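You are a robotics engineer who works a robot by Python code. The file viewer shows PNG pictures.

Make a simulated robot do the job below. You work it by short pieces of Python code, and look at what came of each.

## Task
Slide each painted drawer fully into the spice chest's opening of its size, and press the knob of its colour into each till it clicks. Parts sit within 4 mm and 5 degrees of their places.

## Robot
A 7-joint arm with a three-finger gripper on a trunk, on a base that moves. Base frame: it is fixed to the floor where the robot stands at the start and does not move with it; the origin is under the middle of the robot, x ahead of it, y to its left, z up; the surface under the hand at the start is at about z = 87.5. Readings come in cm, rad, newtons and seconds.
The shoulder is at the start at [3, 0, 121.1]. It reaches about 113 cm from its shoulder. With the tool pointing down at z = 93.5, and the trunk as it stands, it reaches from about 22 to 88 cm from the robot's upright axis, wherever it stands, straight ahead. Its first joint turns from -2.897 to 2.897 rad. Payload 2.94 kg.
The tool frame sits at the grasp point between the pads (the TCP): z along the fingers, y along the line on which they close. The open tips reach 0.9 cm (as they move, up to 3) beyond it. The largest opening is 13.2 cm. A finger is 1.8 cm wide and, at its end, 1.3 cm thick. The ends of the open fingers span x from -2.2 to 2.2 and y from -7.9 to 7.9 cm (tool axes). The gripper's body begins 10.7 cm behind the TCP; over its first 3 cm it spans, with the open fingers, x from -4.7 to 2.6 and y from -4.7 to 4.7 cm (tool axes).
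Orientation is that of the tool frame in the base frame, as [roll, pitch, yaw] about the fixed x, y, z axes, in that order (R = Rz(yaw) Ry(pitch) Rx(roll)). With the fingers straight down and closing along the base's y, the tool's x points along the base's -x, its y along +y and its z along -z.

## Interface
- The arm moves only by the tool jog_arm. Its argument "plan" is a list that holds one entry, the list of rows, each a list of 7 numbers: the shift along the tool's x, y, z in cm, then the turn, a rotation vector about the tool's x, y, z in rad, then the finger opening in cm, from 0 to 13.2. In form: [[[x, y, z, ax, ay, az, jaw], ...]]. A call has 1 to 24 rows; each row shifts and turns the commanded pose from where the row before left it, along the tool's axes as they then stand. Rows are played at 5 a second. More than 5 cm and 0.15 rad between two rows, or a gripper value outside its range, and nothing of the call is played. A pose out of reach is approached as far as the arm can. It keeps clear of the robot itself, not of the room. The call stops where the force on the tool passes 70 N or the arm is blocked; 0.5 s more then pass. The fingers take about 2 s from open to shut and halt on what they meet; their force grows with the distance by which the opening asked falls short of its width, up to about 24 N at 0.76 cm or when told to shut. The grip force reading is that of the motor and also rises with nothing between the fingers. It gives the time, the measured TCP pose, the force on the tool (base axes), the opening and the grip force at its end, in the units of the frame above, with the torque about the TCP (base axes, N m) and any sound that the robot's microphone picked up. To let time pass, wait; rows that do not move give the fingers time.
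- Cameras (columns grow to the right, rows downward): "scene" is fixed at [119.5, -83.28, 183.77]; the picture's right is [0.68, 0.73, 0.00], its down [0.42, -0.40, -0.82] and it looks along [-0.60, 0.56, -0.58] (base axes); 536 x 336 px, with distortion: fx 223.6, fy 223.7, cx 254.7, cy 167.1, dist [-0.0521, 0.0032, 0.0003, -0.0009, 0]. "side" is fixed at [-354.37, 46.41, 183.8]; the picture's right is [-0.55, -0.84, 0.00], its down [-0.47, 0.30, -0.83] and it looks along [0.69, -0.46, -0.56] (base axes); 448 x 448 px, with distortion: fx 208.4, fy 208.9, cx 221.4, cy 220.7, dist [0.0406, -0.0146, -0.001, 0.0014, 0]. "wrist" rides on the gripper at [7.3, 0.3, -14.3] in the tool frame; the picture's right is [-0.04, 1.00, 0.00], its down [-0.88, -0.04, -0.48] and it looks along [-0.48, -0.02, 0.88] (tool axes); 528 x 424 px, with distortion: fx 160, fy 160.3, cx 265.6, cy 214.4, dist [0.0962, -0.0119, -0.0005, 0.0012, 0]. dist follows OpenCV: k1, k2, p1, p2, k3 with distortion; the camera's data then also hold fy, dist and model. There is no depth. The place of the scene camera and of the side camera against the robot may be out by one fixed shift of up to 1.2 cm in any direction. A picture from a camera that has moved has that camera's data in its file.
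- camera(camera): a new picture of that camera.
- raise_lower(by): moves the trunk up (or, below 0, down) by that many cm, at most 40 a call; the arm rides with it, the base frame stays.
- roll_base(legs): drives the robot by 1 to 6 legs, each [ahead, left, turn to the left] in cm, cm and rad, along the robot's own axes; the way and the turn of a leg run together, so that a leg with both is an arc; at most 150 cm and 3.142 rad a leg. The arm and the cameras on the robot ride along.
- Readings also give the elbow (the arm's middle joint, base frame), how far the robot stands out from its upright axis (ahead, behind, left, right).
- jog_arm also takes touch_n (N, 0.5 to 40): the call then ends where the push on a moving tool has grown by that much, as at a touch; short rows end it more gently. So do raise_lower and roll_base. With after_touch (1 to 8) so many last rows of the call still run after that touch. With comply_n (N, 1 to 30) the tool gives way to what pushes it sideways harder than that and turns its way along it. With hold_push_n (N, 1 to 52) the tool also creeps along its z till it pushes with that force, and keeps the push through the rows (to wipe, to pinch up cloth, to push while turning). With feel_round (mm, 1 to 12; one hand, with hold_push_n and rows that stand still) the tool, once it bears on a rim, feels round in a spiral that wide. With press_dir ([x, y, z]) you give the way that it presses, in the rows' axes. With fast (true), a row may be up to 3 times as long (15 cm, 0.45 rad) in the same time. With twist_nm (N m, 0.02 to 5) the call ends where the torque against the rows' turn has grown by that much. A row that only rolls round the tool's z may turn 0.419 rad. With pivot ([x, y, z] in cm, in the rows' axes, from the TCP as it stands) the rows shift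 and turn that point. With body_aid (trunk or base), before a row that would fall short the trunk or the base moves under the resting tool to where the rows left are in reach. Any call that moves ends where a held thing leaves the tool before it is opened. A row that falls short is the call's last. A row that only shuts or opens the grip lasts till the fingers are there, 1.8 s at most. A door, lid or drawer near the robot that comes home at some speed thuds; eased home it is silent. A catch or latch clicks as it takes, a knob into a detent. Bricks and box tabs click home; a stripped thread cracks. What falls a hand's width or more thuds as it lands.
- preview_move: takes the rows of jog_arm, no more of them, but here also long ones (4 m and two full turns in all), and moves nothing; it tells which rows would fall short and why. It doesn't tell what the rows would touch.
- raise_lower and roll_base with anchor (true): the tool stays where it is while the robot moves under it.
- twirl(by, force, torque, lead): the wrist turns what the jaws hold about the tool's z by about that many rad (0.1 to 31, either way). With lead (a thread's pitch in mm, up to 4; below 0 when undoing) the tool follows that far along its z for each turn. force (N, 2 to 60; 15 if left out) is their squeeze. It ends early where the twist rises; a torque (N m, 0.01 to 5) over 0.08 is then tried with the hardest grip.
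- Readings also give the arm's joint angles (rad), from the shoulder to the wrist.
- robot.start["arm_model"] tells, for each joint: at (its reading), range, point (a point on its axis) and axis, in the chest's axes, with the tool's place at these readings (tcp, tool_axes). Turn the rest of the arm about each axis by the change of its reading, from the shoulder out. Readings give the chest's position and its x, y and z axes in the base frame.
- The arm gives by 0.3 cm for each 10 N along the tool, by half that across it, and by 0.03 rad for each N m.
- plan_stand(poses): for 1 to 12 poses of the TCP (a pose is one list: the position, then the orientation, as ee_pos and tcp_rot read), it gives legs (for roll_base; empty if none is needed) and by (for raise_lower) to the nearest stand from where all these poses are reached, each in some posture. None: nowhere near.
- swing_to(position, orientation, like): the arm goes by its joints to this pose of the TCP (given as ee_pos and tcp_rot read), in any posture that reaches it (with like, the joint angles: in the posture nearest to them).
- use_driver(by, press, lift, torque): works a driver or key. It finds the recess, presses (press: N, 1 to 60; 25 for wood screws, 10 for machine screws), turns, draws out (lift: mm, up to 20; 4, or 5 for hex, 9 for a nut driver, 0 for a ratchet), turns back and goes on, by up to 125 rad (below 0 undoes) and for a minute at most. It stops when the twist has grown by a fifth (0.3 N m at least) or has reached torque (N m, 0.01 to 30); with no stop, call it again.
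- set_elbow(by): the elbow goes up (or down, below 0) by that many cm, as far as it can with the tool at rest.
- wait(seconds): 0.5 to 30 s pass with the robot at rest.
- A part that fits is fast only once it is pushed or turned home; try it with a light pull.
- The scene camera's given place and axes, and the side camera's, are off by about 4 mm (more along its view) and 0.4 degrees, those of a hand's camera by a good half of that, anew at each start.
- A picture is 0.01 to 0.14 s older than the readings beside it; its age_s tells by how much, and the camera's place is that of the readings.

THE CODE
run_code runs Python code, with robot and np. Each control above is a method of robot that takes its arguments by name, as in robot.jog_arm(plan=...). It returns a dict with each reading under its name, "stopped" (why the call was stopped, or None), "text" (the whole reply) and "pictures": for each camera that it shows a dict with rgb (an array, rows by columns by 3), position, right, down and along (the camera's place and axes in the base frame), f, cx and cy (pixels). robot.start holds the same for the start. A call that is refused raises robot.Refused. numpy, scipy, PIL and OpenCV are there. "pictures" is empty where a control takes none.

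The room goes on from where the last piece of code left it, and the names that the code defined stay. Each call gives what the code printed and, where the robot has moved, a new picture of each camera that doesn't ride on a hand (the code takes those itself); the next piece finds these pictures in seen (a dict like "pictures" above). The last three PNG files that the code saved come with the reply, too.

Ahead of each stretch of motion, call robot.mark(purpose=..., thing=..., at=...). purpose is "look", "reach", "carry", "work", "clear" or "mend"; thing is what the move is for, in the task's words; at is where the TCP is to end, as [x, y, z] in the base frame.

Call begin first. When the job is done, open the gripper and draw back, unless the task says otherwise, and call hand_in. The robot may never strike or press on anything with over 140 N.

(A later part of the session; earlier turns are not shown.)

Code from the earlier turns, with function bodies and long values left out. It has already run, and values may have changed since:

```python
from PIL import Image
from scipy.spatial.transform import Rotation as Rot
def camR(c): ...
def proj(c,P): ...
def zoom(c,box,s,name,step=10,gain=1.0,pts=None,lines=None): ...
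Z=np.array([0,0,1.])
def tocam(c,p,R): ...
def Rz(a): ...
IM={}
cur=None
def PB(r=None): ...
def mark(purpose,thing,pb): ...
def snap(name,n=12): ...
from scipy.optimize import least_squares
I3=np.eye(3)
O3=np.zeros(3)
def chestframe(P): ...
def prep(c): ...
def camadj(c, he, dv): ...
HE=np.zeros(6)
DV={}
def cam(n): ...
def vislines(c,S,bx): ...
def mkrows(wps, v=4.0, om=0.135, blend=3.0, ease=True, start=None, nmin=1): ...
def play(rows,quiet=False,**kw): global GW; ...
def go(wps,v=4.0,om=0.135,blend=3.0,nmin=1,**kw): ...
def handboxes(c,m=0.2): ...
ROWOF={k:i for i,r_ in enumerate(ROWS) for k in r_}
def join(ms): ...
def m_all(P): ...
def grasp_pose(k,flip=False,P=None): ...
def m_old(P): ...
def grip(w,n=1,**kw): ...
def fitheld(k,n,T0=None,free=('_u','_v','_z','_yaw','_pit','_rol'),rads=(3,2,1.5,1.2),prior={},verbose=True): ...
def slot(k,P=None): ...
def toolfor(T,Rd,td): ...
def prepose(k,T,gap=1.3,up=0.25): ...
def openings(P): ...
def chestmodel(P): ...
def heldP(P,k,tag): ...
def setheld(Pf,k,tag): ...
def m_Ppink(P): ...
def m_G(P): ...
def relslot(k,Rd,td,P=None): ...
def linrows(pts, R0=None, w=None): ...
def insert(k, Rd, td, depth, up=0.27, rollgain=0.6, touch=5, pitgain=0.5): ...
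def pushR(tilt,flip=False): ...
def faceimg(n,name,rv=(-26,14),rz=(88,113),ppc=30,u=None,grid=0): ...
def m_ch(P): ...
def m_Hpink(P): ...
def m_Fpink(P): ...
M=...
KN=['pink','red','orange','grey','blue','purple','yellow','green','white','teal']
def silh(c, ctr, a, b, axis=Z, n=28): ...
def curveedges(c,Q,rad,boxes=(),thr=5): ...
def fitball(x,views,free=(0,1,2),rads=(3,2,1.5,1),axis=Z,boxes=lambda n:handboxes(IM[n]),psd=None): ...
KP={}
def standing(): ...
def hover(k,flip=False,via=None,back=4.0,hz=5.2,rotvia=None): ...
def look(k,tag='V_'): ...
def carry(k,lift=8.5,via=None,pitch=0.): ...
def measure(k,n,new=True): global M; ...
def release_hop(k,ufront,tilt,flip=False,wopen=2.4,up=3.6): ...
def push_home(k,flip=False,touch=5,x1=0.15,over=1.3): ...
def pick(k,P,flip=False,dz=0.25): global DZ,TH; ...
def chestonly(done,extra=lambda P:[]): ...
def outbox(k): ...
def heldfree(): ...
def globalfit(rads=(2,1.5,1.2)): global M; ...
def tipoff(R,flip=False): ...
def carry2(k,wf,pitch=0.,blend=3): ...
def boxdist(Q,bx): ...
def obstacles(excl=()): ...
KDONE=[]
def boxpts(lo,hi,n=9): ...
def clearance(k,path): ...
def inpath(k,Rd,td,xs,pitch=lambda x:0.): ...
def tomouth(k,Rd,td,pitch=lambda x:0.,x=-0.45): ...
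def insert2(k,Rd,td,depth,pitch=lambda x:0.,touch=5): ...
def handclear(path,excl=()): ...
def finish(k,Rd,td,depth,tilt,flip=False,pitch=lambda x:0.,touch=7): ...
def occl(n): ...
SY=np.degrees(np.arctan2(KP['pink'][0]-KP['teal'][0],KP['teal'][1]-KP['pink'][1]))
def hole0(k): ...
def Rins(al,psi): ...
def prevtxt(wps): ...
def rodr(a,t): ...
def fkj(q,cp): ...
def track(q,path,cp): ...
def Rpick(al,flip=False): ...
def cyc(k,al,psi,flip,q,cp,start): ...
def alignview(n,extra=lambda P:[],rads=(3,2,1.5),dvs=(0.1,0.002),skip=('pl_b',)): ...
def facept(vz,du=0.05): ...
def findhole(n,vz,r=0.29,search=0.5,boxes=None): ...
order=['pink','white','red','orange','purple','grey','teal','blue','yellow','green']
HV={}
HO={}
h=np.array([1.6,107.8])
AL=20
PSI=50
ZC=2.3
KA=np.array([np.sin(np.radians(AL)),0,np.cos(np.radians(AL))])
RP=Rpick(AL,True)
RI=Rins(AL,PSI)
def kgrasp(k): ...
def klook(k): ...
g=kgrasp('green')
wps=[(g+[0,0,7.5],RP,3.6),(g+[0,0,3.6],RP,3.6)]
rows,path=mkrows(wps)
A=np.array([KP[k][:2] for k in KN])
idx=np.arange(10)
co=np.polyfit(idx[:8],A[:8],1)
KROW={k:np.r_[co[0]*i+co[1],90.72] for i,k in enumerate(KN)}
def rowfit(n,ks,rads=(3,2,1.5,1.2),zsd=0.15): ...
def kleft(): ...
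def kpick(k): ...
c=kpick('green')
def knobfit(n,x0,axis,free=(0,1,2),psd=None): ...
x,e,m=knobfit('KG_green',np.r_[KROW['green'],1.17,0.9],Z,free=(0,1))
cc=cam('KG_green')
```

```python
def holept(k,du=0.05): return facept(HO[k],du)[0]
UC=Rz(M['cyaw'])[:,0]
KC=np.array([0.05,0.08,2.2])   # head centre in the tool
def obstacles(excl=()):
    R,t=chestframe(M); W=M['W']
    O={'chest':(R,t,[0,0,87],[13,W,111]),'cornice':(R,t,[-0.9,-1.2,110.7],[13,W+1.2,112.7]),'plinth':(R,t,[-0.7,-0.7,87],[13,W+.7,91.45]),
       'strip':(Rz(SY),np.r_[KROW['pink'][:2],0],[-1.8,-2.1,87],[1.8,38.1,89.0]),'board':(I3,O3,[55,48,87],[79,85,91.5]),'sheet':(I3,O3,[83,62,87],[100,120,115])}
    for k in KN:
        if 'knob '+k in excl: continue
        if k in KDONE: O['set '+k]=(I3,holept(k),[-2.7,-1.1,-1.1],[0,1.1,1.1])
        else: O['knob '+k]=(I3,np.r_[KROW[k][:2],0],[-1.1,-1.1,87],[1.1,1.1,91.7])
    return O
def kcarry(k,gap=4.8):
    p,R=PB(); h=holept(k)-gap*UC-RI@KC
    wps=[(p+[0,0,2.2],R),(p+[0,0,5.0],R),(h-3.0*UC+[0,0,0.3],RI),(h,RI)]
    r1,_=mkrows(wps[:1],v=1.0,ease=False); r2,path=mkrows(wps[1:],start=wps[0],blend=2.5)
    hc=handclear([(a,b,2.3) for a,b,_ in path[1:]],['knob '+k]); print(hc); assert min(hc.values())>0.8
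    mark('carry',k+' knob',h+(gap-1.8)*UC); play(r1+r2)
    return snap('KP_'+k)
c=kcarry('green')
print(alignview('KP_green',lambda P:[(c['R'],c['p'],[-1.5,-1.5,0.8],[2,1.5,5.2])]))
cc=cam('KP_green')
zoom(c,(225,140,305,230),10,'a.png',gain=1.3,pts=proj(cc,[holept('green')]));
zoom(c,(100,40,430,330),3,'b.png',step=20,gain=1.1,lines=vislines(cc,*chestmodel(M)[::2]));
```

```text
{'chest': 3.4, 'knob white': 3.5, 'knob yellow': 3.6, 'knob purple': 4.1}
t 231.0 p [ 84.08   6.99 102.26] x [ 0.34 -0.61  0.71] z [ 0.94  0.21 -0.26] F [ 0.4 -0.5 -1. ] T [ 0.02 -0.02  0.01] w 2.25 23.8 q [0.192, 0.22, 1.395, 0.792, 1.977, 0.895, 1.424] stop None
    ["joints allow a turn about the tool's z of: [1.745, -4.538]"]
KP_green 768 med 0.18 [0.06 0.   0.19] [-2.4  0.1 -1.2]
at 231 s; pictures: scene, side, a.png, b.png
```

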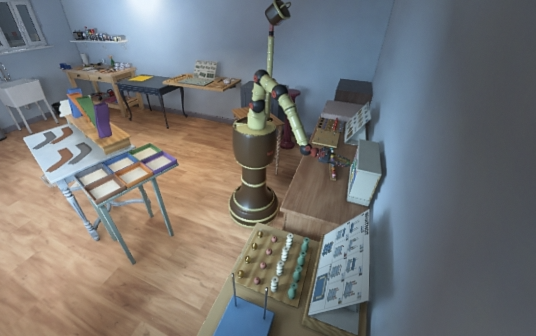

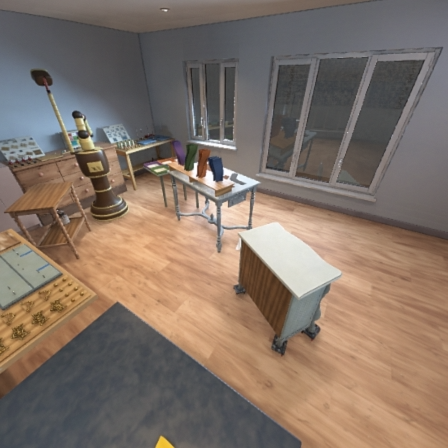

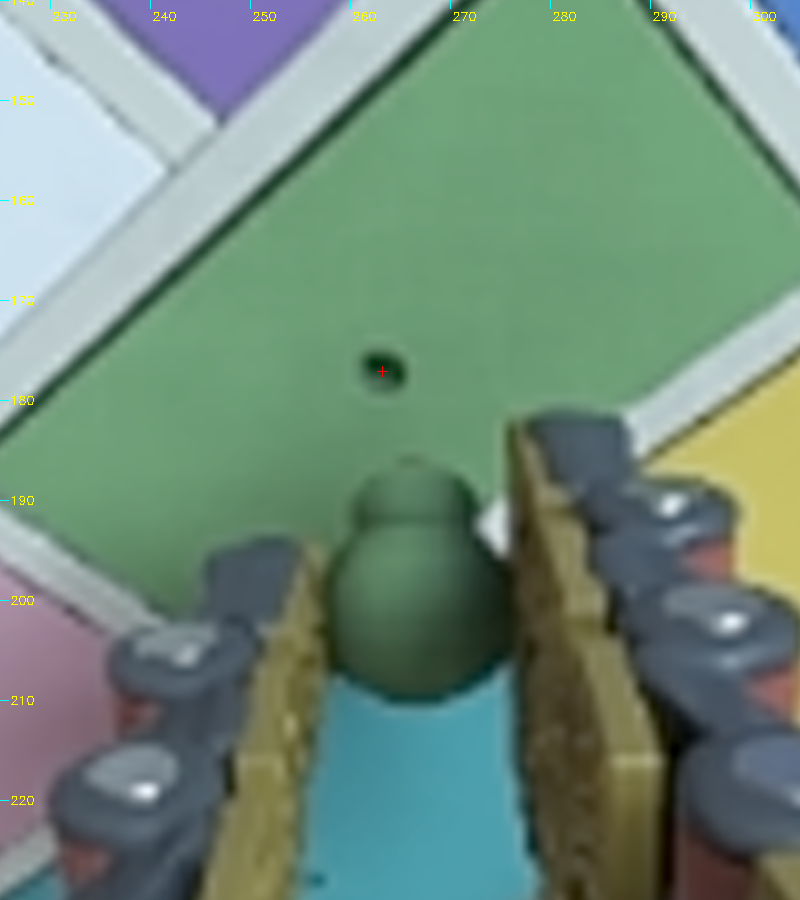

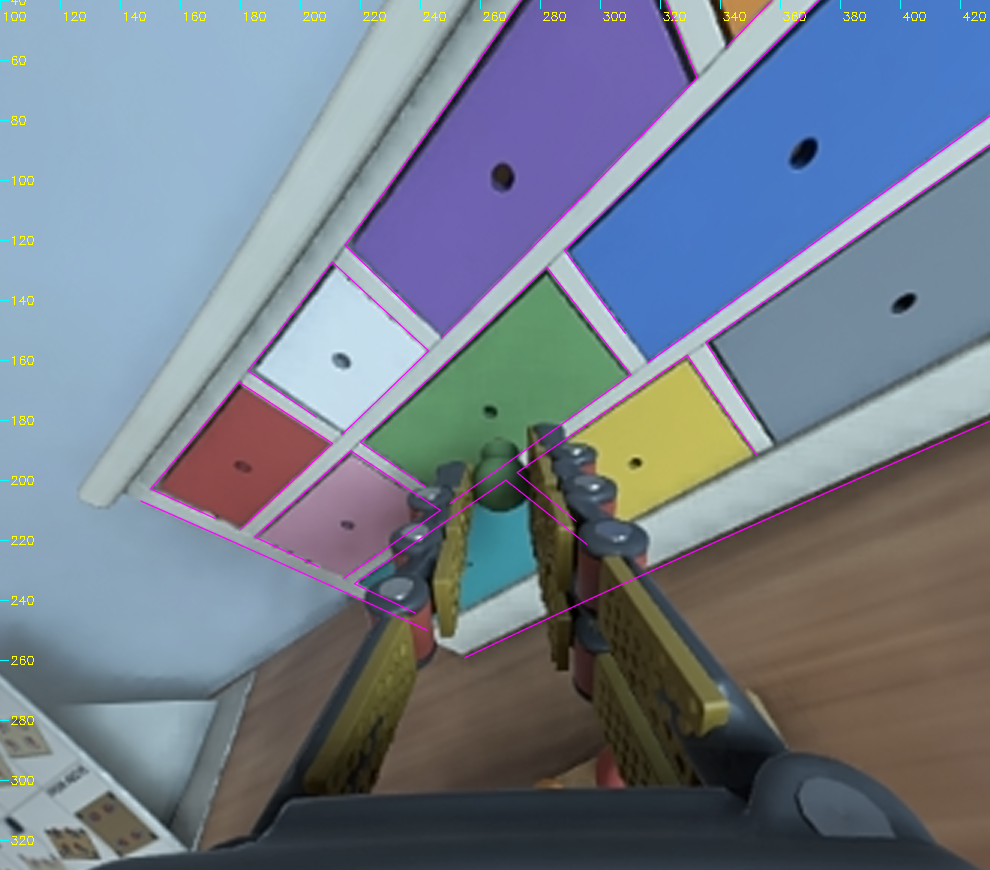

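```python
def inside(c,Q,ctr,a,b,axis):
    A=a*I3+(b-a)*np.outer(axis,axis); Ai=np.linalg.inv(A); o=Ai@(c['position']-ctr); D=(Q-c['position'])@Ai.T; D/=np.linalg.norm(D,axis=1)[:,None]
    return np.linalg.norm(np.cross(D,o),axis=1)<1
data=[]
for n,ks in {'G_pink':['pink','red','orange','grey'],'V_red':['grey','blue','purple','yellow','green'],'G_red':['blue','purple','yellow'],'G_white':['red','orange','grey','blue'],'V_white':['pink','red','orange','grey'],'V_yellow':['pink','red','orange'],'V_grey':['pink','red'],'W3':['pink','red','orange','grey']}.items():
    for k in ks:
        x,e,m=fitball(np.r_[KROW[k],1.17,0.9],[n],free=(0,1),rads=(3,2.5,2,1.5)); data.append((n,x[:3]))
y=np.array([1.5,0.7,0.25])
for rad in(2.5,2,1.5,1.2):
    Es=[]
    for n,x in data:
        c=cam(n); Q=silh(c,x-[0,0,y[0]],y[1],y[2]); E=curveedges(c,Q,rad,handboxes(c)); E=E[~inside(c,Q,x,1.3,1.05,Z)[E[:,0].astype(int)]]; Es.append((c,x,E))
    f=lambda y:np.concatenate([((proj(c,silh(c,x-[0,0,y[0]],y[1],y[2]))[E[:,0].astype(int)]-E[:,1:3])*E[:,3:5]).sum(1)*E[:,5] for c,x,E in Es])
    s=least_squares(f,y,loss='soft_l1',f_scale=0.3); y=s.x
print(y,np.median(np.abs(s.fun)),len(s.fun)); COL=y
ims=[]
for i in(1,5,9,12,14,21):
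    n,x=data[i]; c=cam(n); u=proj(c,x-[0,0,.6]); ims.append(zoom(c,(u[0]-25,u[1]-20,u[0]+25,u[1]+20),8,None,step=0,gain=1.3,lines=[proj(c,silh(c,x,1.17,.9)),proj(c,silh(c,x-[0,0,y[0]],y[1],y[2]))])[:319,:399])
Image.fromarray(np.vstack([np.hstack(ims[:3]),np.hstack(ims[3:])])).save('b.png')
c=IM['KP_green']; cc=cam('KP_green'); ax=c['R']@KA; p0_=c['p']+DV['KP_green'][:3]
x,e,m=fitball(np.r_[p0_+c['R']@[0.15,0.1,2.15],1.17,0.9],['KP_green'],free=(0,1,2),axis=ax,rads=(2,1.5,1.2),boxes=lambda n:handboxes(IM[n],-0.1),psd=[.15]*5)
print(x,e,m,c['R'].T@(x[:3]-p0_))
t=np.linspace(0,2*np.pi,30); e1,e2=c['R'][:,1],np.cross(ax,c['R'][:,1])
zoom(c,(250,172,284,214),22,'a.png',gain=1.3,step=5,lines=[proj(cc,silh(cc,x[:3],1.17,.9,ax)),proj(cc,silh(cc,x[:3]+y[0]*ax,y[1],y[2],ax))],pts=proj(cc,[x[:3]+s*ax for s in(2.5,3,3.5,4,4.5)]));
```

```text
[1.75 0.76 0.  ] 0.13758138444372983 543
[ 86.2    7.32 101.9    1.17   0.9 ] 0.18295818604431163 28 [0.11 0.1  2.15]
at 231 s; pictures: b.png, a.png
```

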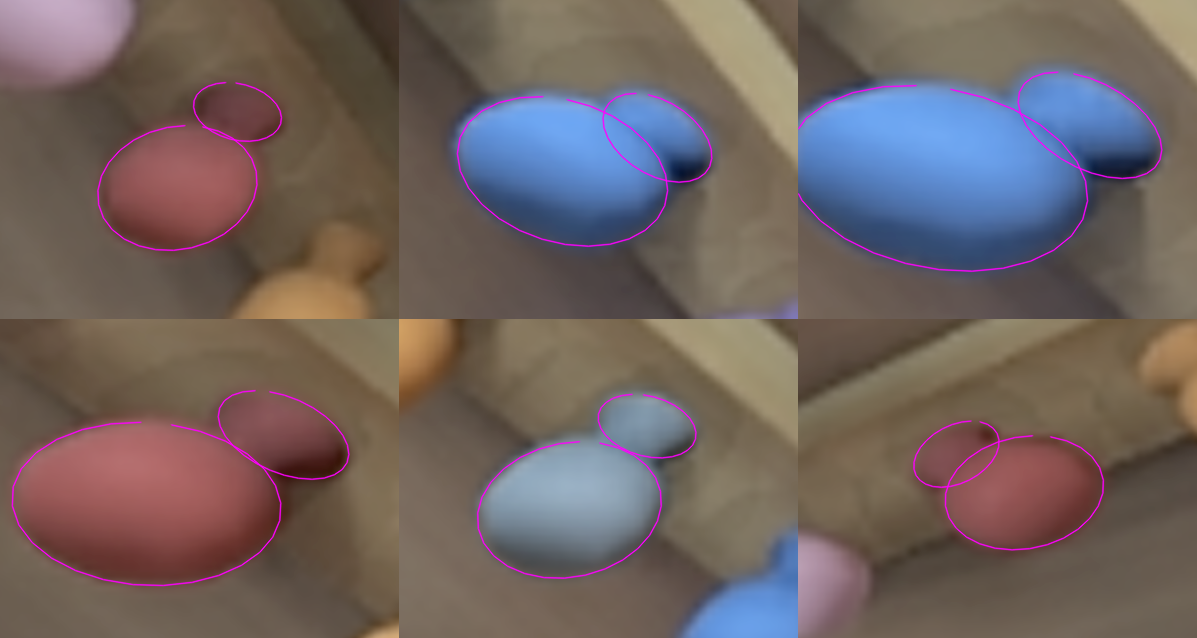

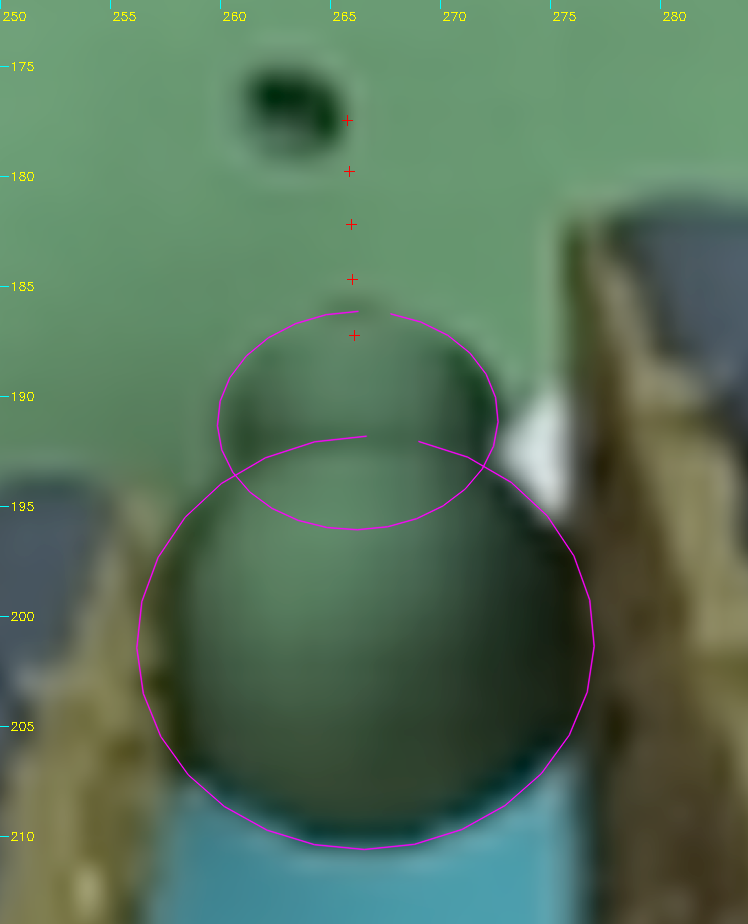

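```python
PINL=2.5; SEAT=1.75
def inhand_from_pick(k):
    n='KG_'+k; c=IM[n]; ks=[q for q in kleft() if q!=k]
    d,e,m=rowfit(n,ks,zsd=0.08) if ks else (np.zeros(3),0,0)
    x,e2,m2=fitball(np.r_[KROW[k]+d,1.17,0.9],[n],free=(0,1),rads=(2.5,2,1.5,1.2),boxes=lambda n:handboxes(IM[n],-0.05))
    t=c['R'].T@(x[:3]-c['p']); print('row offset',d,'head in tool',t,'along',round(t@KA,2),'shift in strip',x[:2]-KROW[k][:2]-d[:2]); return t,c['R'].T@[0,0,-1]
tk,ak=inhand_from_pick('green')
def kmeasure(k,n,along,t0,show_=True):
    # head and collar in the tool frame (depth along the knob from the pick), hole from the same picture
    c=IM[n]; print(alignview(n,lambda P:[(c['R'],c['p'],[-1.5,-1.5,0.8],[2,1.5,5.2])]+[(I3,holept(q),[-2.8,-1.3,-1.3],[0,1.3,1.3]) for q in KDONE]))
    ct=tocam(camadj(c,HE,np.zeros(6)),c['p'],c['R']); ct['f32']=prep(c)
    hb=[(I3,O3,b[2],b[3]) for b in handboxes(c,-0.08)]
    def geo(y):
        ax=Rot.from_rotvec([y[3],y[4],0]).as_matrix()@KA; return y[:3],ax
    y=np.r_[t0,0,0]; y0=y.copy()
    for rad in(2.5,1.8,1.3,1.1):
        h,ax=geo(y); Q1=silh(ct,h,1.17,.9,ax); Q2=silh(ct,h+SEAT*ax,0.76,0.02,ax)
        E1=curveedges(ct,Q1,rad,hb,3); E2=curveedges(ct,Q2,rad,hb,3); E2=E2[~inside(ct,Q2,h,1.3,1.05,ax)[E2[:,0].astype(int)]]
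        def f(y):
            h,ax=geo(y); r=[[(h@KA-along)/0.02*0.3,y[3]/0.06*0.3,y[4]/0.06*0.3]]
            for E,Q in((E1,silh(ct,h,1.17,.9,ax)),(E2,silh(ct,h+SEAT*ax,0.76,0.02,ax))):
                if len(E): r.append(((proj(ct,Q)[E[:,0].astype(int)]-E[:,1:3])*E[:,3:5]).sum(1)*np.maximum(E[:,5],.4))
            return np.concatenate(r)
        y=least_squares(f,y,loss='soft_l1',f_scale=0.3).x
    h,ax=geo(y); Rv=Rot.from_rotvec(DV[n][3:]).as_matrix(); Rw=Rv@c['R']; pw=c['p']+DV[n][:3]
    o=findhole(n,HO[k],boxes=[]); hv=np.array(o[:2]) if o and 0.28<o[2]<0.43 else HO[k]
    tip=pw+Rw@(h+PINL*ax); H=facept(hv)[0]; e=Rz(M['cyaw']).T@(H-tip)
    print('head',h,'tilt deg',np.degrees(y[3:]),'hole seen',None if not o else np.round(np.array(o[:3])-np.r_[HO[k],0],2),'tip->hole',e,'axis',Rw@ax)
    if show_: zoom(c,(246,164,288,216),16,'a.png',gain=1.3,step=5,lines=[proj(ct,silh(ct,h,1.17,.9,ax)),proj(ct,silh(ct,h+SEAT*ax,0.76,0.02,ax))],pts=[proj(ct,h+PINL*ax),proj(cam(n),H)])
    return e,h,ax
e,hk,ax=kmeasure('green','KP_green',tk@KA,tk)
```

```text
row offset [ 0.    0.02 -0.12] head in tool [0.16 0.11 2.24] along 2.16 shift in strip [0.05 0.03]
KP_green 768 med 0.18 [0.06 0.   0.19] [-2.4  0.1 -1.3]
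head [0.05 0.09 2.28] tilt deg [-1.03  0.88] hole seen [-0.02 -0.01  0.32] tip->hole [2.07 0.25 0.24] axis [ 1.   -0.03 -0.  ]
at 231 s; pictures: a.png
```

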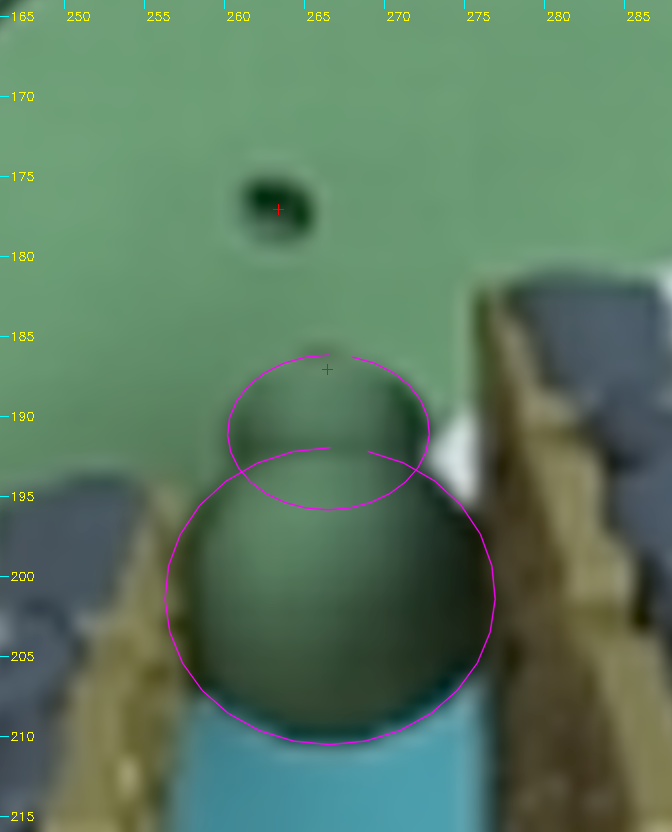

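```python
RC=Rz(M['cyaw'])
def kapproach(e,gap=0.6):
    p,R=PB(); d=RC@(e-[gap,0,0]); lat=RC@(e*[0,1,1]); fw=d-lat
    play(linrows([(p+lat*0.8+fw*0.4,None),(p+lat+fw*0.8,None),(p+d,None)]))
kapproach(e)
c=snap('KQ_green'); e,hk,ax=kmeasure('green','KQ_green',tk@KA,hk)
```

```text
t 232.8 p [ 85.54   7.29 102.75] x [ 0.34 -0.61  0.71] z [ 0.94  0.21 -0.26] F [ 0.5 -1.   0. ] T [-0.   -0.03  0.  ] w 2.25 24.0 q [0.175, 0.243, 1.379, 0.764, 1.977, 0.876, 1.443] stop None
    ["joints allow a turn about the tool's z of: [1.745, -4.538]"]
KQ_green 761 med 0.17 [0.06 0.04 0.1 ] [ 0.6 -0.6  0.3]
head [0.07 0.1  2.27] tilt deg [-1.61  1.28] hole seen [ 0.02 -0.    0.32] tip->hole [ 0.61 -0.   -0.16] axis [ 1.   -0.04 -0.  ]
at 233 s; pictures: scene, side, a.png
```

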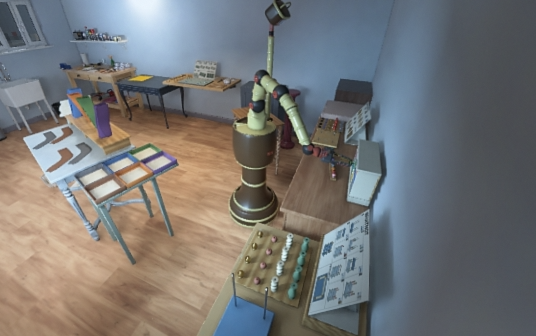

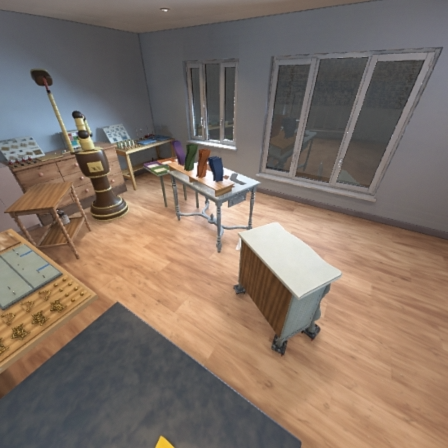

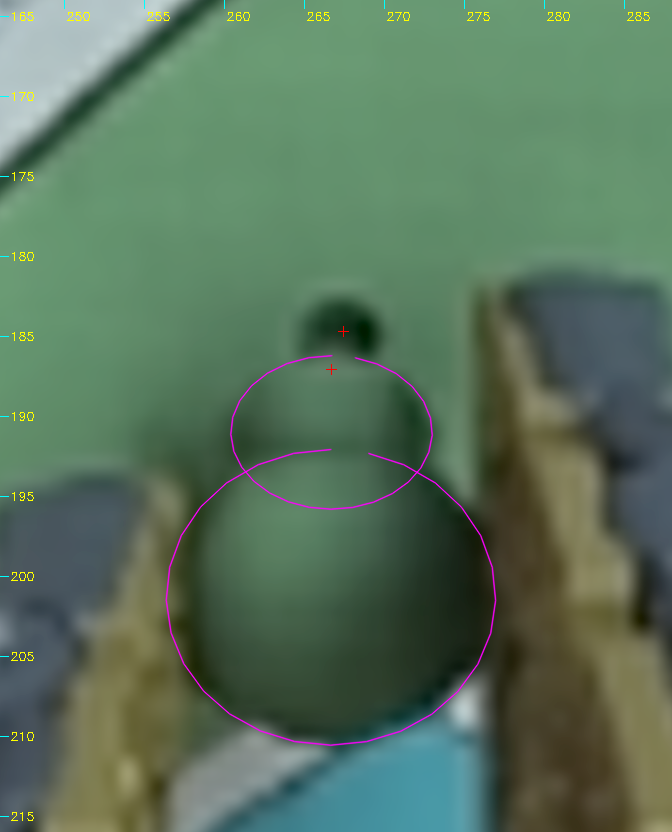

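```python
def kenter(k,e,touch=4,gain=0.9):
    p,R=PB(); lat=RC@(e*[0,1,1])*gain; g=e[0]
    mark('work',k+' knob',p+lat+(g+0.75)*UC)
    xs=[g*0.35,g-0.15]+list(np.arange(g,g+1.05,0.12))
    r=play(linrows([(p+lat*(0.7 if i==0 else 1)+x*UC,None) for i,x in enumerate(xs)]),touch_n=touch)
    d=RC.T@(PB()[0]-p); print('pin depth %.2f'%(d[0]-g),'lateral left',(e-d)[1:]); return d[0]-g,p+g*UC
dep,pface=kenter('green',e)
c=snap('KT_green'); zoom(c,(236,160,298,220),12,'a.png',gain=1.3,step=5);
```

```text
t 235.7 p [ 86.82   7.34 102.59] x [ 0.34 -0.61  0.71] z [ 0.94  0.21 -0.26] F [-0.3 -0.2 -0.7] T [-0.    0.01 -0.02] w 2.25 24.4 q [0.161, 0.278, 1.356, 0.738, 1.981, 0.862, 1.454] stop stopped in row 11: the force on the tool changed by as much as was asked; the commanded pose now lies on the row's line, as far along as the tool got
    ["joints allow a turn about the tool's z of: [1.745, -4.538]", 'heard: snap', "stopped in row 11: the force on the tool changed by as much as was asked; the commanded pose now lies on the row's line, as far along as the tool got"]
pin depth 0.67 lateral left [-0.05  0.  ]
at 236 s; pictures: scene, side, a.png
```

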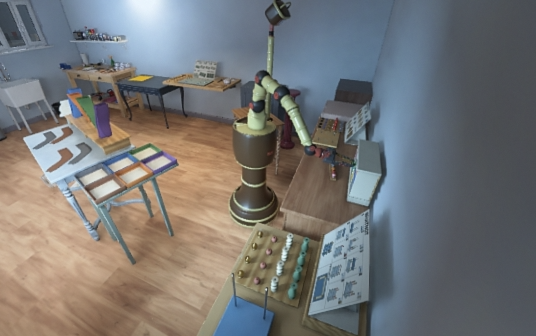

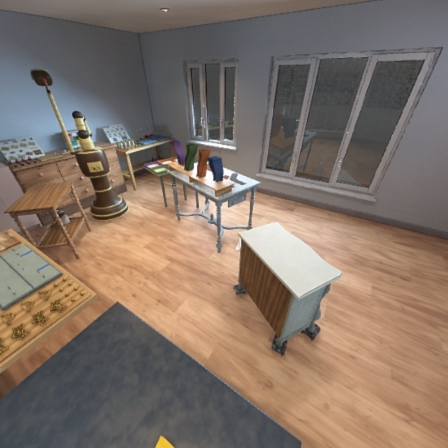

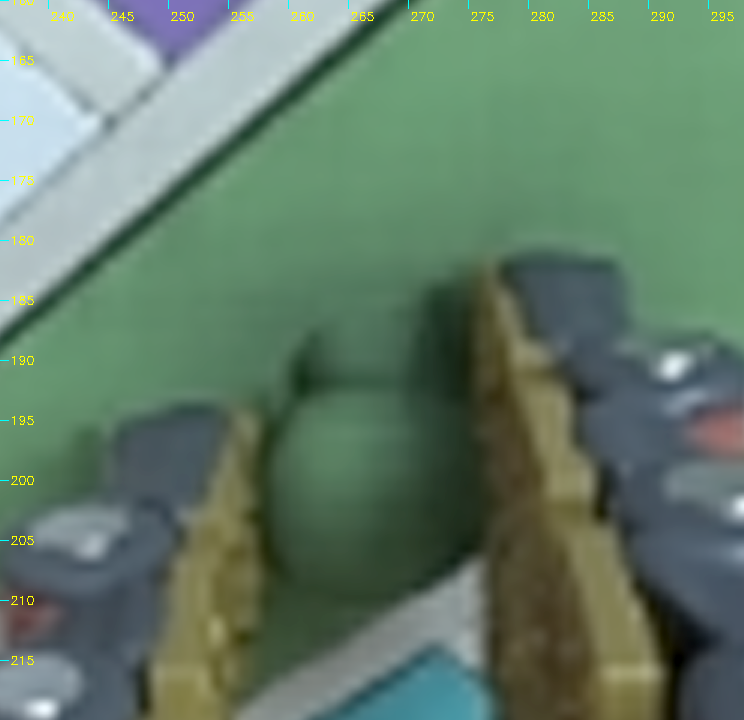

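```python
p,R=PB(); pseat=p.copy()
play(linrows([(p-x*UC,None) for x in(0.15,0.3,0.45)]),touch_n=5)
c=snap('KU_green')
a=zoom(IM['KT_green'],(200,120,340,240),4.6,None,gain=1.2,step=0); b=zoom(c,(200,120,340,240),4.6,None,gain=1.2,step=0)
Image.fromarray(np.hstack([a,b])).save('a.png'); print(PB()[0]-pseat)
```

```text
t 236.7 p [ 86.52   7.42 102.67] x [ 0.34 -0.61  0.72] z [ 0.94  0.21 -0.26] F [-0.  -1.5 -1.4] T [ 0.02  0.06 -0.11] w 2.25 23.9 q [0.162, 0.26, 1.367, 0.752, 1.984, 0.862, 1.447] stop None
    ["joints allow a turn about the tool's z of: [1.745, -4.538]"]
[-0.29  0.08  0.08]
at 237 s; pictures: scene, side, a.png
```

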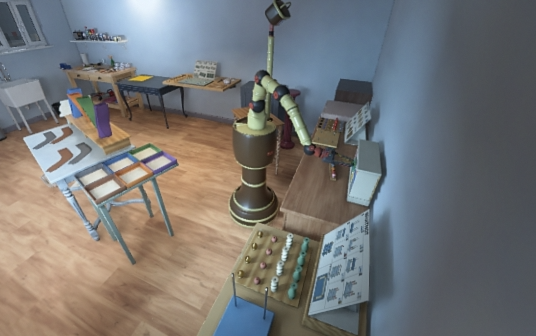

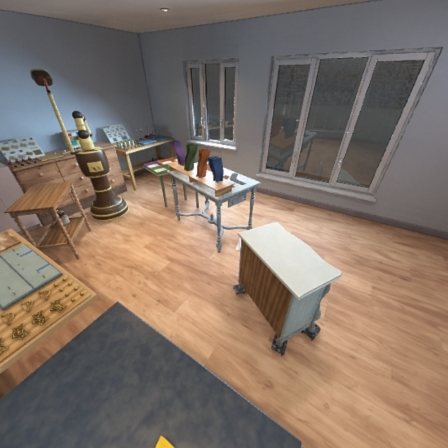

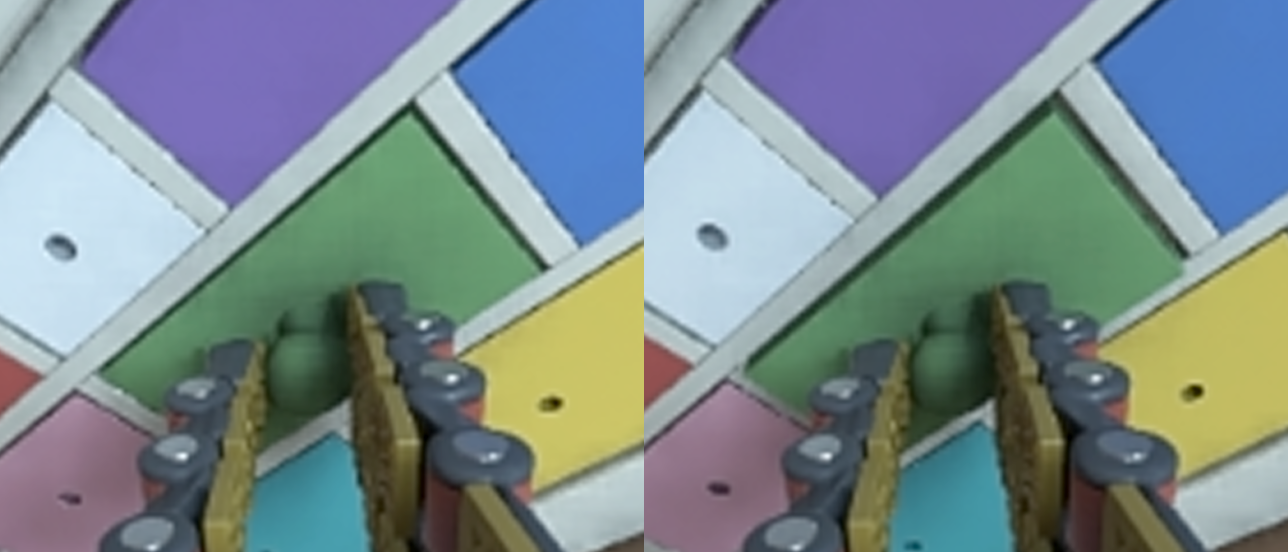

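```python
p,R=PB()
play(linrows([(p+(pseat-p)*min(1,x/0.3)*[0,1,1]*0.7+x*UC,None) for x in np.arange(0.15,0.9,0.11)]),touch_n=8); print(PB()[0]-pseat)
c=snap('KF_green'); zoom(c,(200,120,340,240),4.6,'b.png',gain=1.2,step=0)
def knext(k,prev_):
    p,R=PB(); g=KROW[k]-ZC*RP[:,2]
    mark('clear',prev_+' knob',p-4*UC); grip(3.6,quiet=True)
    r1,_=mkrows([(p-1.6*UC,R,3.6)],v=1.0,ease=False)
    r2,path=mkrows([(p-5.5*UC+[0,0,0.5],R,3.6),(g+[0,0,7],RP,3.6),(g+[0,0,3.6],RP,3.6)],start=(p-1.6*UC,R),blend=3)
    hc=handclear(path[1:],['knob '+k,'knob '+prev_]); print(hc); assert min(hc.values())>0.8
    mark('reach',k+' knob',g); play(r1+r2)
    c=snap('KV_'+k); d,e,m=rowfit('KV_'+k,kleft(),zsd=0.1); cc=cam('KV_'+k)
    x,e2,m2=fitball(np.r_[KROW[k]+d,1.17,0.9],['KV_'+k],free=(0,1)); print('row offset',d,'own offset',x[:2]-KROW[k][:2]-d[:2],round(e2,2),m2)
    zoom(c,(200,110,330,250),5,'a.png',gain=1.2,lines=[proj(cc,silh(cc,KROW[q]+d,1.17,.9)) for q in kleft()])
KDONE.append('green'); knext('white','green')
```

```text
t 238.3 p [ 87.     7.15 102.61] x [ 0.34 -0.61  0.72] z [ 0.94  0.21 -0.26] F [-6.8 -0.9  1.3] T [-0.01  0.    0.05] w 2.25 23.3 q [0.161, 0.288, 1.349, 0.737, 1.981, 0.862, 1.456] stop None
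    ["joints allow a turn about the tool's z of: [1.745, -4.538]"]
[ 0.19 -0.19  0.02]
{'knob teal': 1.6, 'strip': 4.0, 'knob yellow': 5.3, 'table': 5.4}
t 246.6 p [74.66 39.11 96.55] x [-0.15  0.93 -0.34] z [ 0.06 -0.34 -0.94] F [-0.3 -0.7  1.1] T [0.05 0.02 0.01] w 3.6 0.1 q [-0.635, 0.267, 0.977, 1.021, -0.44, 0.937, 1.901] stop None
    ["joints allow a turn about the tool's z of: [1.047, -4.887]"]
row offset [0.04 0.04 0.14] own offset [0.   0.01] 0.18 28
at 247 s; pictures: scene, side, b.png, a.png
```

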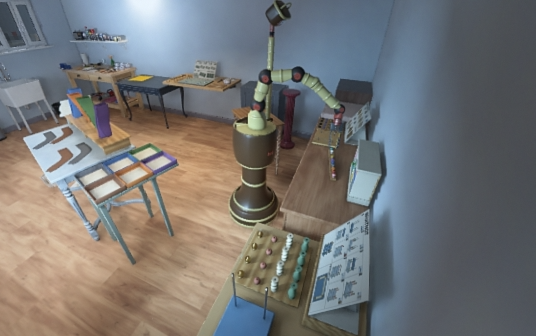

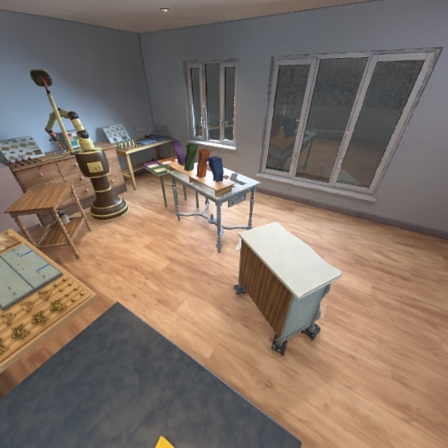

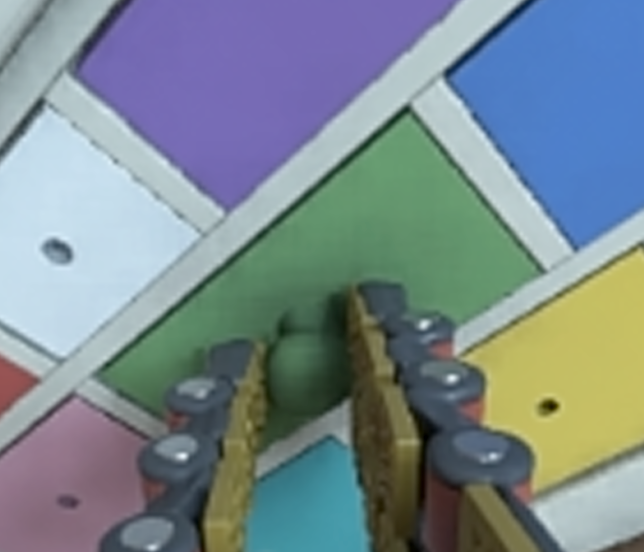

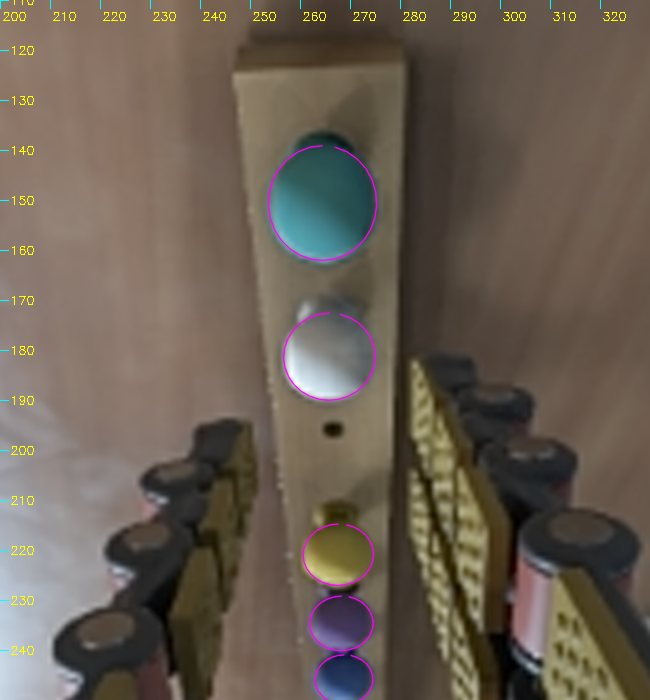

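```python
KC=np.array([0.06,0.09,2.27])
def kto(k):
    global tk,e,hk
    c=kpick(k); assert 2.1<cur['grip_width']<2.45
    tk,ak=inhand_from_pick(k)
    kcarry(k,gap=4.2)
    e,hk,ax=kmeasure(k,'KP_'+k,0.5*(tk@KA+2.16),tk)
    if np.hypot(*e[1:])<0.9 and e[0]>1.0:
        kapproach(e); snap('KQ_'+k); e,hk,ax=kmeasure(k,'KQ_'+k,0.5*(tk@KA+2.16),hk)
kto('white')
zoom(IM['KQ_white'],(100,40,430,330),3,'b.png',step=20,gain=1.1);
```

```text
offset [0.04 0.04 0.14] 0.19 251
t 248.0 p [74.73 39.47 92.79] x [-0.14  0.93 -0.34] z [ 0.05 -0.34 -0.94] F [-0.1  0.4  0.6] T [-0.04  0.06  0.01] w 3.6 0.1 q [-0.639, 0.321, 1.009, 0.977, -0.449, 0.904, 1.934] stop None
    ["joints allow a turn about the tool's z of: [1.047, -4.887]"]
t 248.9 p [74.7  39.45 92.81] x [-0.14  0.93 -0.34] z [ 0.05 -0.34 -0.94] F [ 0.3  0.3 -0.2] T [-0.01 -0.02 -0.01] w 2.27 23.7 q [-0.639, 0.321, 1.009, 0.977, -0.449, 0.906, 1.932] stop None
    ['mean force: [0.41, 0.01, -0.13]', "joints allow a turn about the tool's z of: [1.047, -4.887]"]
target was [74.67 39.29 92.97]
row offset [-0.07  0.09  0.08] head in tool [-0.12 -0.02  2.18] along 2.01 shift in strip [0.12 0.03]
{'cornice': 1.9, 'set green': 2.5, 'chest': 2.8, 'knob teal': 3.6}
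t 255.4 p [ 84.38  10.02 108.34] x [ 0.34 -0.61  0.72] z [ 0.94  0.21 -0.26] F [0.7 0.8 0.2] T [ 0.01 -0.03 -0.01] w 2.27 23.9 q [0.147, 0.079, 1.335, 0.953, 1.99, 0.85, 1.45] stop None
    ["joints allow a turn about the tool's z of: [1.745, -4.538]"]
KP_white 633 med 0.15 [ 0.11 -0.04  0.17] [-0.4  0.6 -0.1]
head [-0.3   0.11  2.32] tilt deg [-0.53  0.8 ] hole seen [ 0.01 -0.02  0.34] tip->hole [ 1.8  -0.28  0.14] axis [ 1.   -0.02  0.  ]
t 256.4 p [ 85.58   9.28 108.53] x [ 0.34 -0.61  0.72] z [ 0.94  0.21 -0.26] F [0.2 0.8 1.1] T [-0.01  0.02  0.  ] w 2.27 24.0 q [0.141, 0.117, 1.307, 0.925, 1.979, 0.84, 1.47] stop None
    ["joints allow a turn about the tool's z of: [1.745, -4.538]"]
KQ_white 612 med 0.14 [ 0.02 -0.01  0.15] [-0.9  0.8 -0.2]
head [-0.42  0.04  2.37] tilt deg [6.43 2.18] hole seen [ 0.15 -0.18  0.47] tip->hole [ 0.71  0.1  -0.18] axis [0.99 0.05 0.1 ]
at 256 s; pictures: scene, side, a.png, b.png
```

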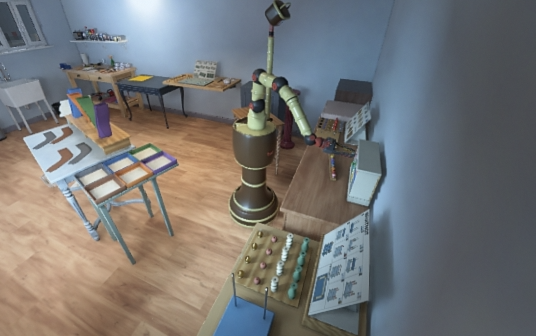

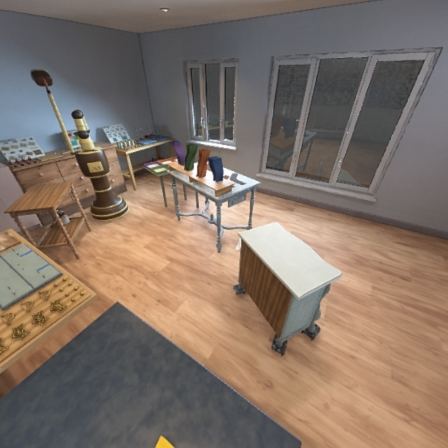

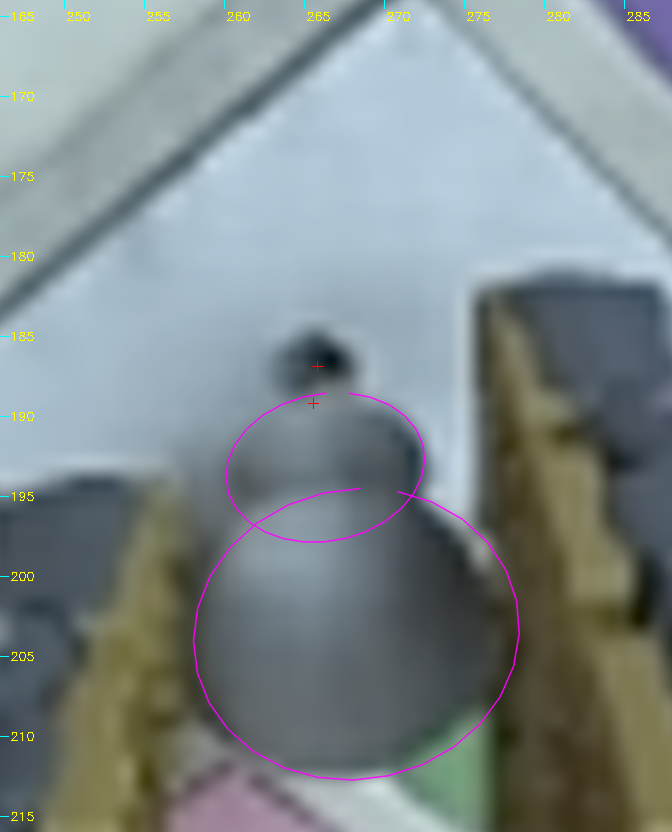

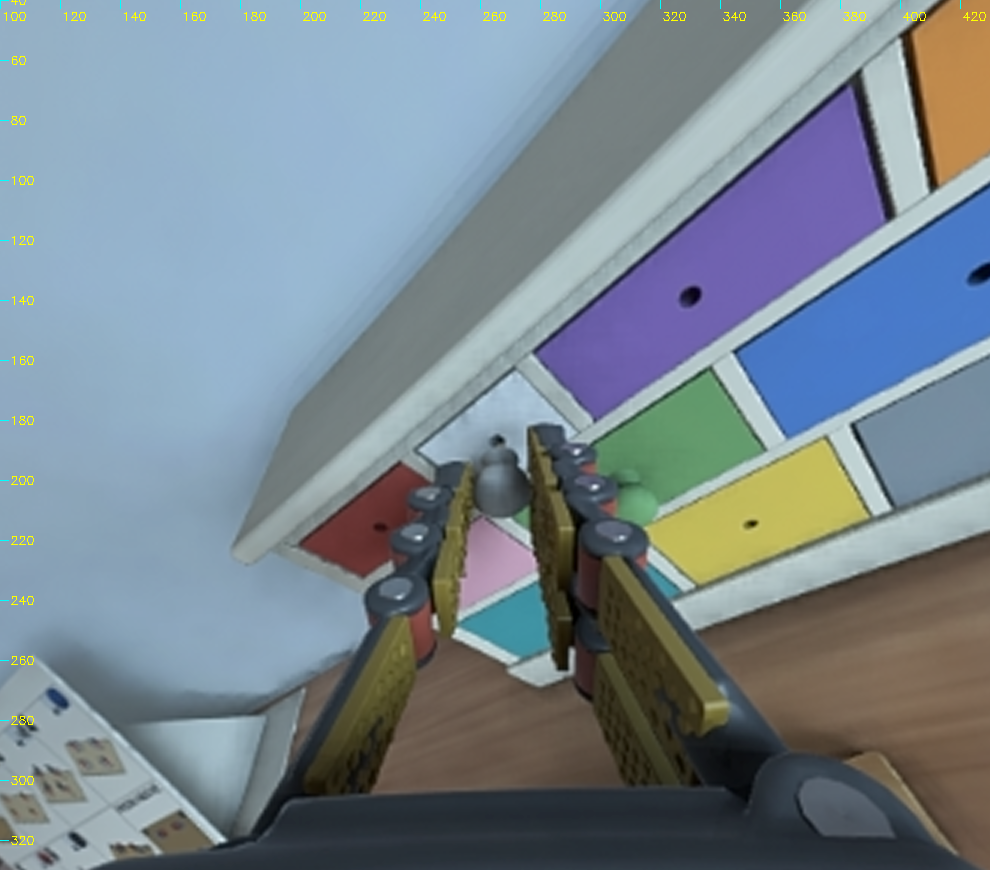

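```python
def kfit(ns,along,t0,tsd=0.025):
    cts=[]
    for n in ns:
        c=IM[n]; ct=tocam(camadj(c,HE,np.zeros(6)),c['p'],c['R']); ct['f32']=prep(c); cts.append((ct,[(I3,O3,b[2],b[3]) for b in handboxes(c,-0.08)]))
    # one camera pose in the tool for all pictures
    for ct,_ in cts:
        for q in('position','right','down','along'): ct[q]=CT0[q]
    geo=lambda y:(y[:3],Rot.from_rotvec([y[3],y[4],0]).as_matrix()@KA)
    y=np.r_[t0,0,0]
    for rad in(2.5,1.8,1.3,1.1):
        h,ax=geo(y); Es=[]
        for ct,hb in cts:
            Q1=silh(ct,h,1.17,.9,ax); Q2=silh(ct,h+SEAT*ax,0.76,0.02,ax)
            E1=curveedges(ct,Q1,rad,hb,3); E1=E1[~inside(ct,Q1,h+SEAT*ax,0.8,0.05,ax)[E1[:,0].astype(int)]]
            E2=curveedges(ct,Q2,rad,hb,3); E2=E2[~inside(ct,Q2,h,1.3,1.05,ax)[E2[:,0].astype(int)]]; Es.append((ct,E1,E2))
        def f(y):
            h,ax=geo(y); r=[[(h@KA-along)/0.02*0.3,y[3]/tsd*0.3,y[4]/tsd*0.3,(h[1]-0.09)/0.05*0.3]]
            for ct,E1,E2 in Es:
                for E,Q in((E1,silh(ct,h,1.17,.9,ax)),(E2,silh(ct,h+SEAT*ax,0.76,0.02,ax))):
                    if len(E): r.append(((proj(ct,Q)[E[:,0].astype(int)]-E[:,1:3])*E[:,3:5]).sum(1)*np.maximum(E[:,5],.4))
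            return np.concatenate(r)
        y=least_squares(f,y,loss='soft_l1',f_scale=0.3).x
    h,ax=geo(y); print('head',h,'tilt',np.degrees(y[3:]),'tip px',proj(CT0,h+PINL*ax))
    ims=[zoom(IM[n],(248,168,286,216),14,None,gain=1.3,step=5,lines=[proj(CT0,silh(CT0,h,1.17,.9,ax)),proj(CT0,silh(CT0,h+SEAT*ax,0.76,0.02,ax))],pts=[proj(CT0,h+PINL*ax)]) for n in ns]
    Image.fromarray(np.hstack(ims)).save('a.png'); return h,ax
# mean camera pose in the tool frame (readings bear noise)
T_=[tocam(camadj(c,HE,np.zeros(6)),c['p'],c['R']) for c in IM.values()]
CT0={q:np.mean([t[q] for t in T_],0) for q in('position','right','down','along')}; print(CT0,np.std([t['position'] for t in T_],0))
CT0.update({q:IM['W1'][q] for q in('f','fy','cx','cy','dist')})
def kerr(k,n,h,ax,usehole=True):
    c=IM[n]; alignview(n,lambda P:[(c['R'],c['p'],[-1.5,-1.5,0.8],[2,1.5,5.2])]+[(I3,holept(q),[-2.8,-1.3,-1.3],[0,1.3,1.3]) for q in KDONE])
    cc=cam(n); Rw=camR(cc).T@camR(CT0); tip=cc['position']+Rw@(h+PINL*ax-CT0['position'])
    o=findhole(n,HO[k],boxes=[]) if usehole else None
    if o and 0.28<o[2]<0.42 and np.hypot(*(np.array(o[:2])-HO[k]))<0.2: print('hole seen',np.array(o[:2])-HO[k]); HO[k]=np.array(o[:2])
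    e=RC.T@(holept(k)-tip); print('tip->hole',e,'hole px',proj(cc,holept(k))); return e
hk,ax=kfit(['KP_white','KQ_white'],0.5*(tk@KA+2.16),tk)
e=kerr('white','KP_white',hk,ax); e=kerr('white','KQ_white',hk,ax,False)
```

```text
{'position': array([  7.5 ,   0.16, -14.44]), 'right': array([-0.04,  1.  , -0.  ]), 'down': array([-0.88, -0.04, -0.48]), 'along': array([-0.48, -0.02,  0.88])} [0.09 0.09 0.1 ]
head [-0.18 -0.    2.27] tilt [0.17 0.31] tip px [266.33 189.42]
hole seen [ 0.01 -0.02]
tip->hole [ 1.82 -0.29  0.13] hole px [267.   178.59]
tip->hole [ 0.69  0.14 -0.1 ] hole px [265.89 186.97]
at 256 s; pictures: a.png
```

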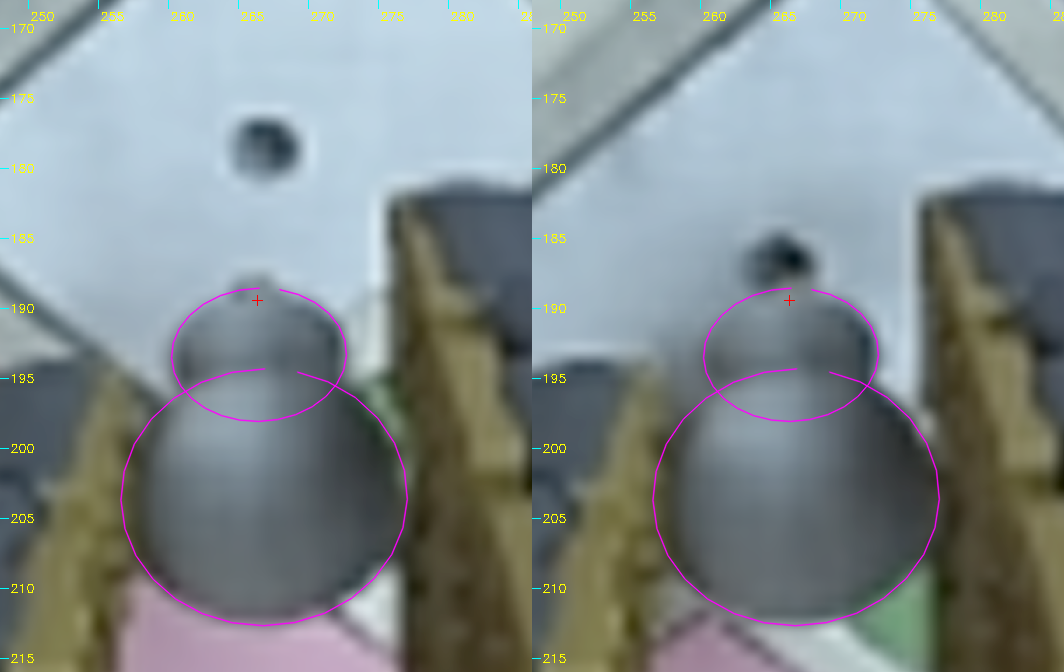

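```python
def totool(n,X):
    cc=cam(n); Rw=camR(cc).T@camR(CT0); return CT0['position']+Rw.T@(X-cc['position'])
def inhand_from_pick(k,ks=None):
    n='KG_'+k; ks=[q for q in kleft() if q!=k] if ks is None else ks
    d,e,m=rowfit(n,ks,zsd=0.1) if ks else (np.zeros(3),0,0)
    x,e2,m2=fitball(np.r_[KROW[k]+d,1.17,0.9],[n],free=(0,1),rads=(2.5,2,1.5,1.2),boxes=lambda n:handboxes(IM[n],-0.05))
    t=totool(n,x[:3]); print('row offset',d,'head in tool',t,'along',round(t@KA,2)); return t
inhand_from_pick('green',[q for q in KN if q!='green']); tk=inhand_from_pick('white')
hk,ax=kfit(['KP_white','KQ_white'],tk@KA,tk); e=kerr('white','KQ_white',hk,ax,False)
dep,pface=kenter('white',e,touch=5)
c=snap('KT_white'); zoom(c,(200,120,340,240),4.6,'b.png',gain=1.2,step=0);
```

```text
row offset [ 0.    0.02 -0.12] head in tool [ 0.14 -0.    2.2 ] along 2.11
row offset [-0.07  0.09  0.08] head in tool [-0.17  0.    2.24] along 2.04
head [-0.16  0.01  2.23] tilt [0.74 0.33] tip px [266.25 189.42]
tip->hole [ 0.73  0.15 -0.13] hole px [265.89 186.97]
t 259.1 p [ 87.01   9.63 108.48] x [ 0.34 -0.61  0.72] z [ 0.94  0.21 -0.26] F [ 0.2 -0.5  2.6] T [-0.01 -0.08 -0.06] w 2.27 24.4 q [0.126, 0.141, 1.318, 0.869, 1.981, 0.822, 1.487] stop stopped in row 11: the force on the tool changed by as much as was asked; the commanded pose now lies on the row's line, as far along as the tool got
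    ["joints allow a turn about the tool's z of: [1.745, -4.712]", 'heard: snap', "stopped in row 11: the force on the tool changed by as much as was asked; the commanded pose now lies on the row's line, as far along as the tool got"]
pin depth 0.70 lateral left [-0.2  -0.08]
at 259 s; pictures: scene, side, a.png, b.png
```

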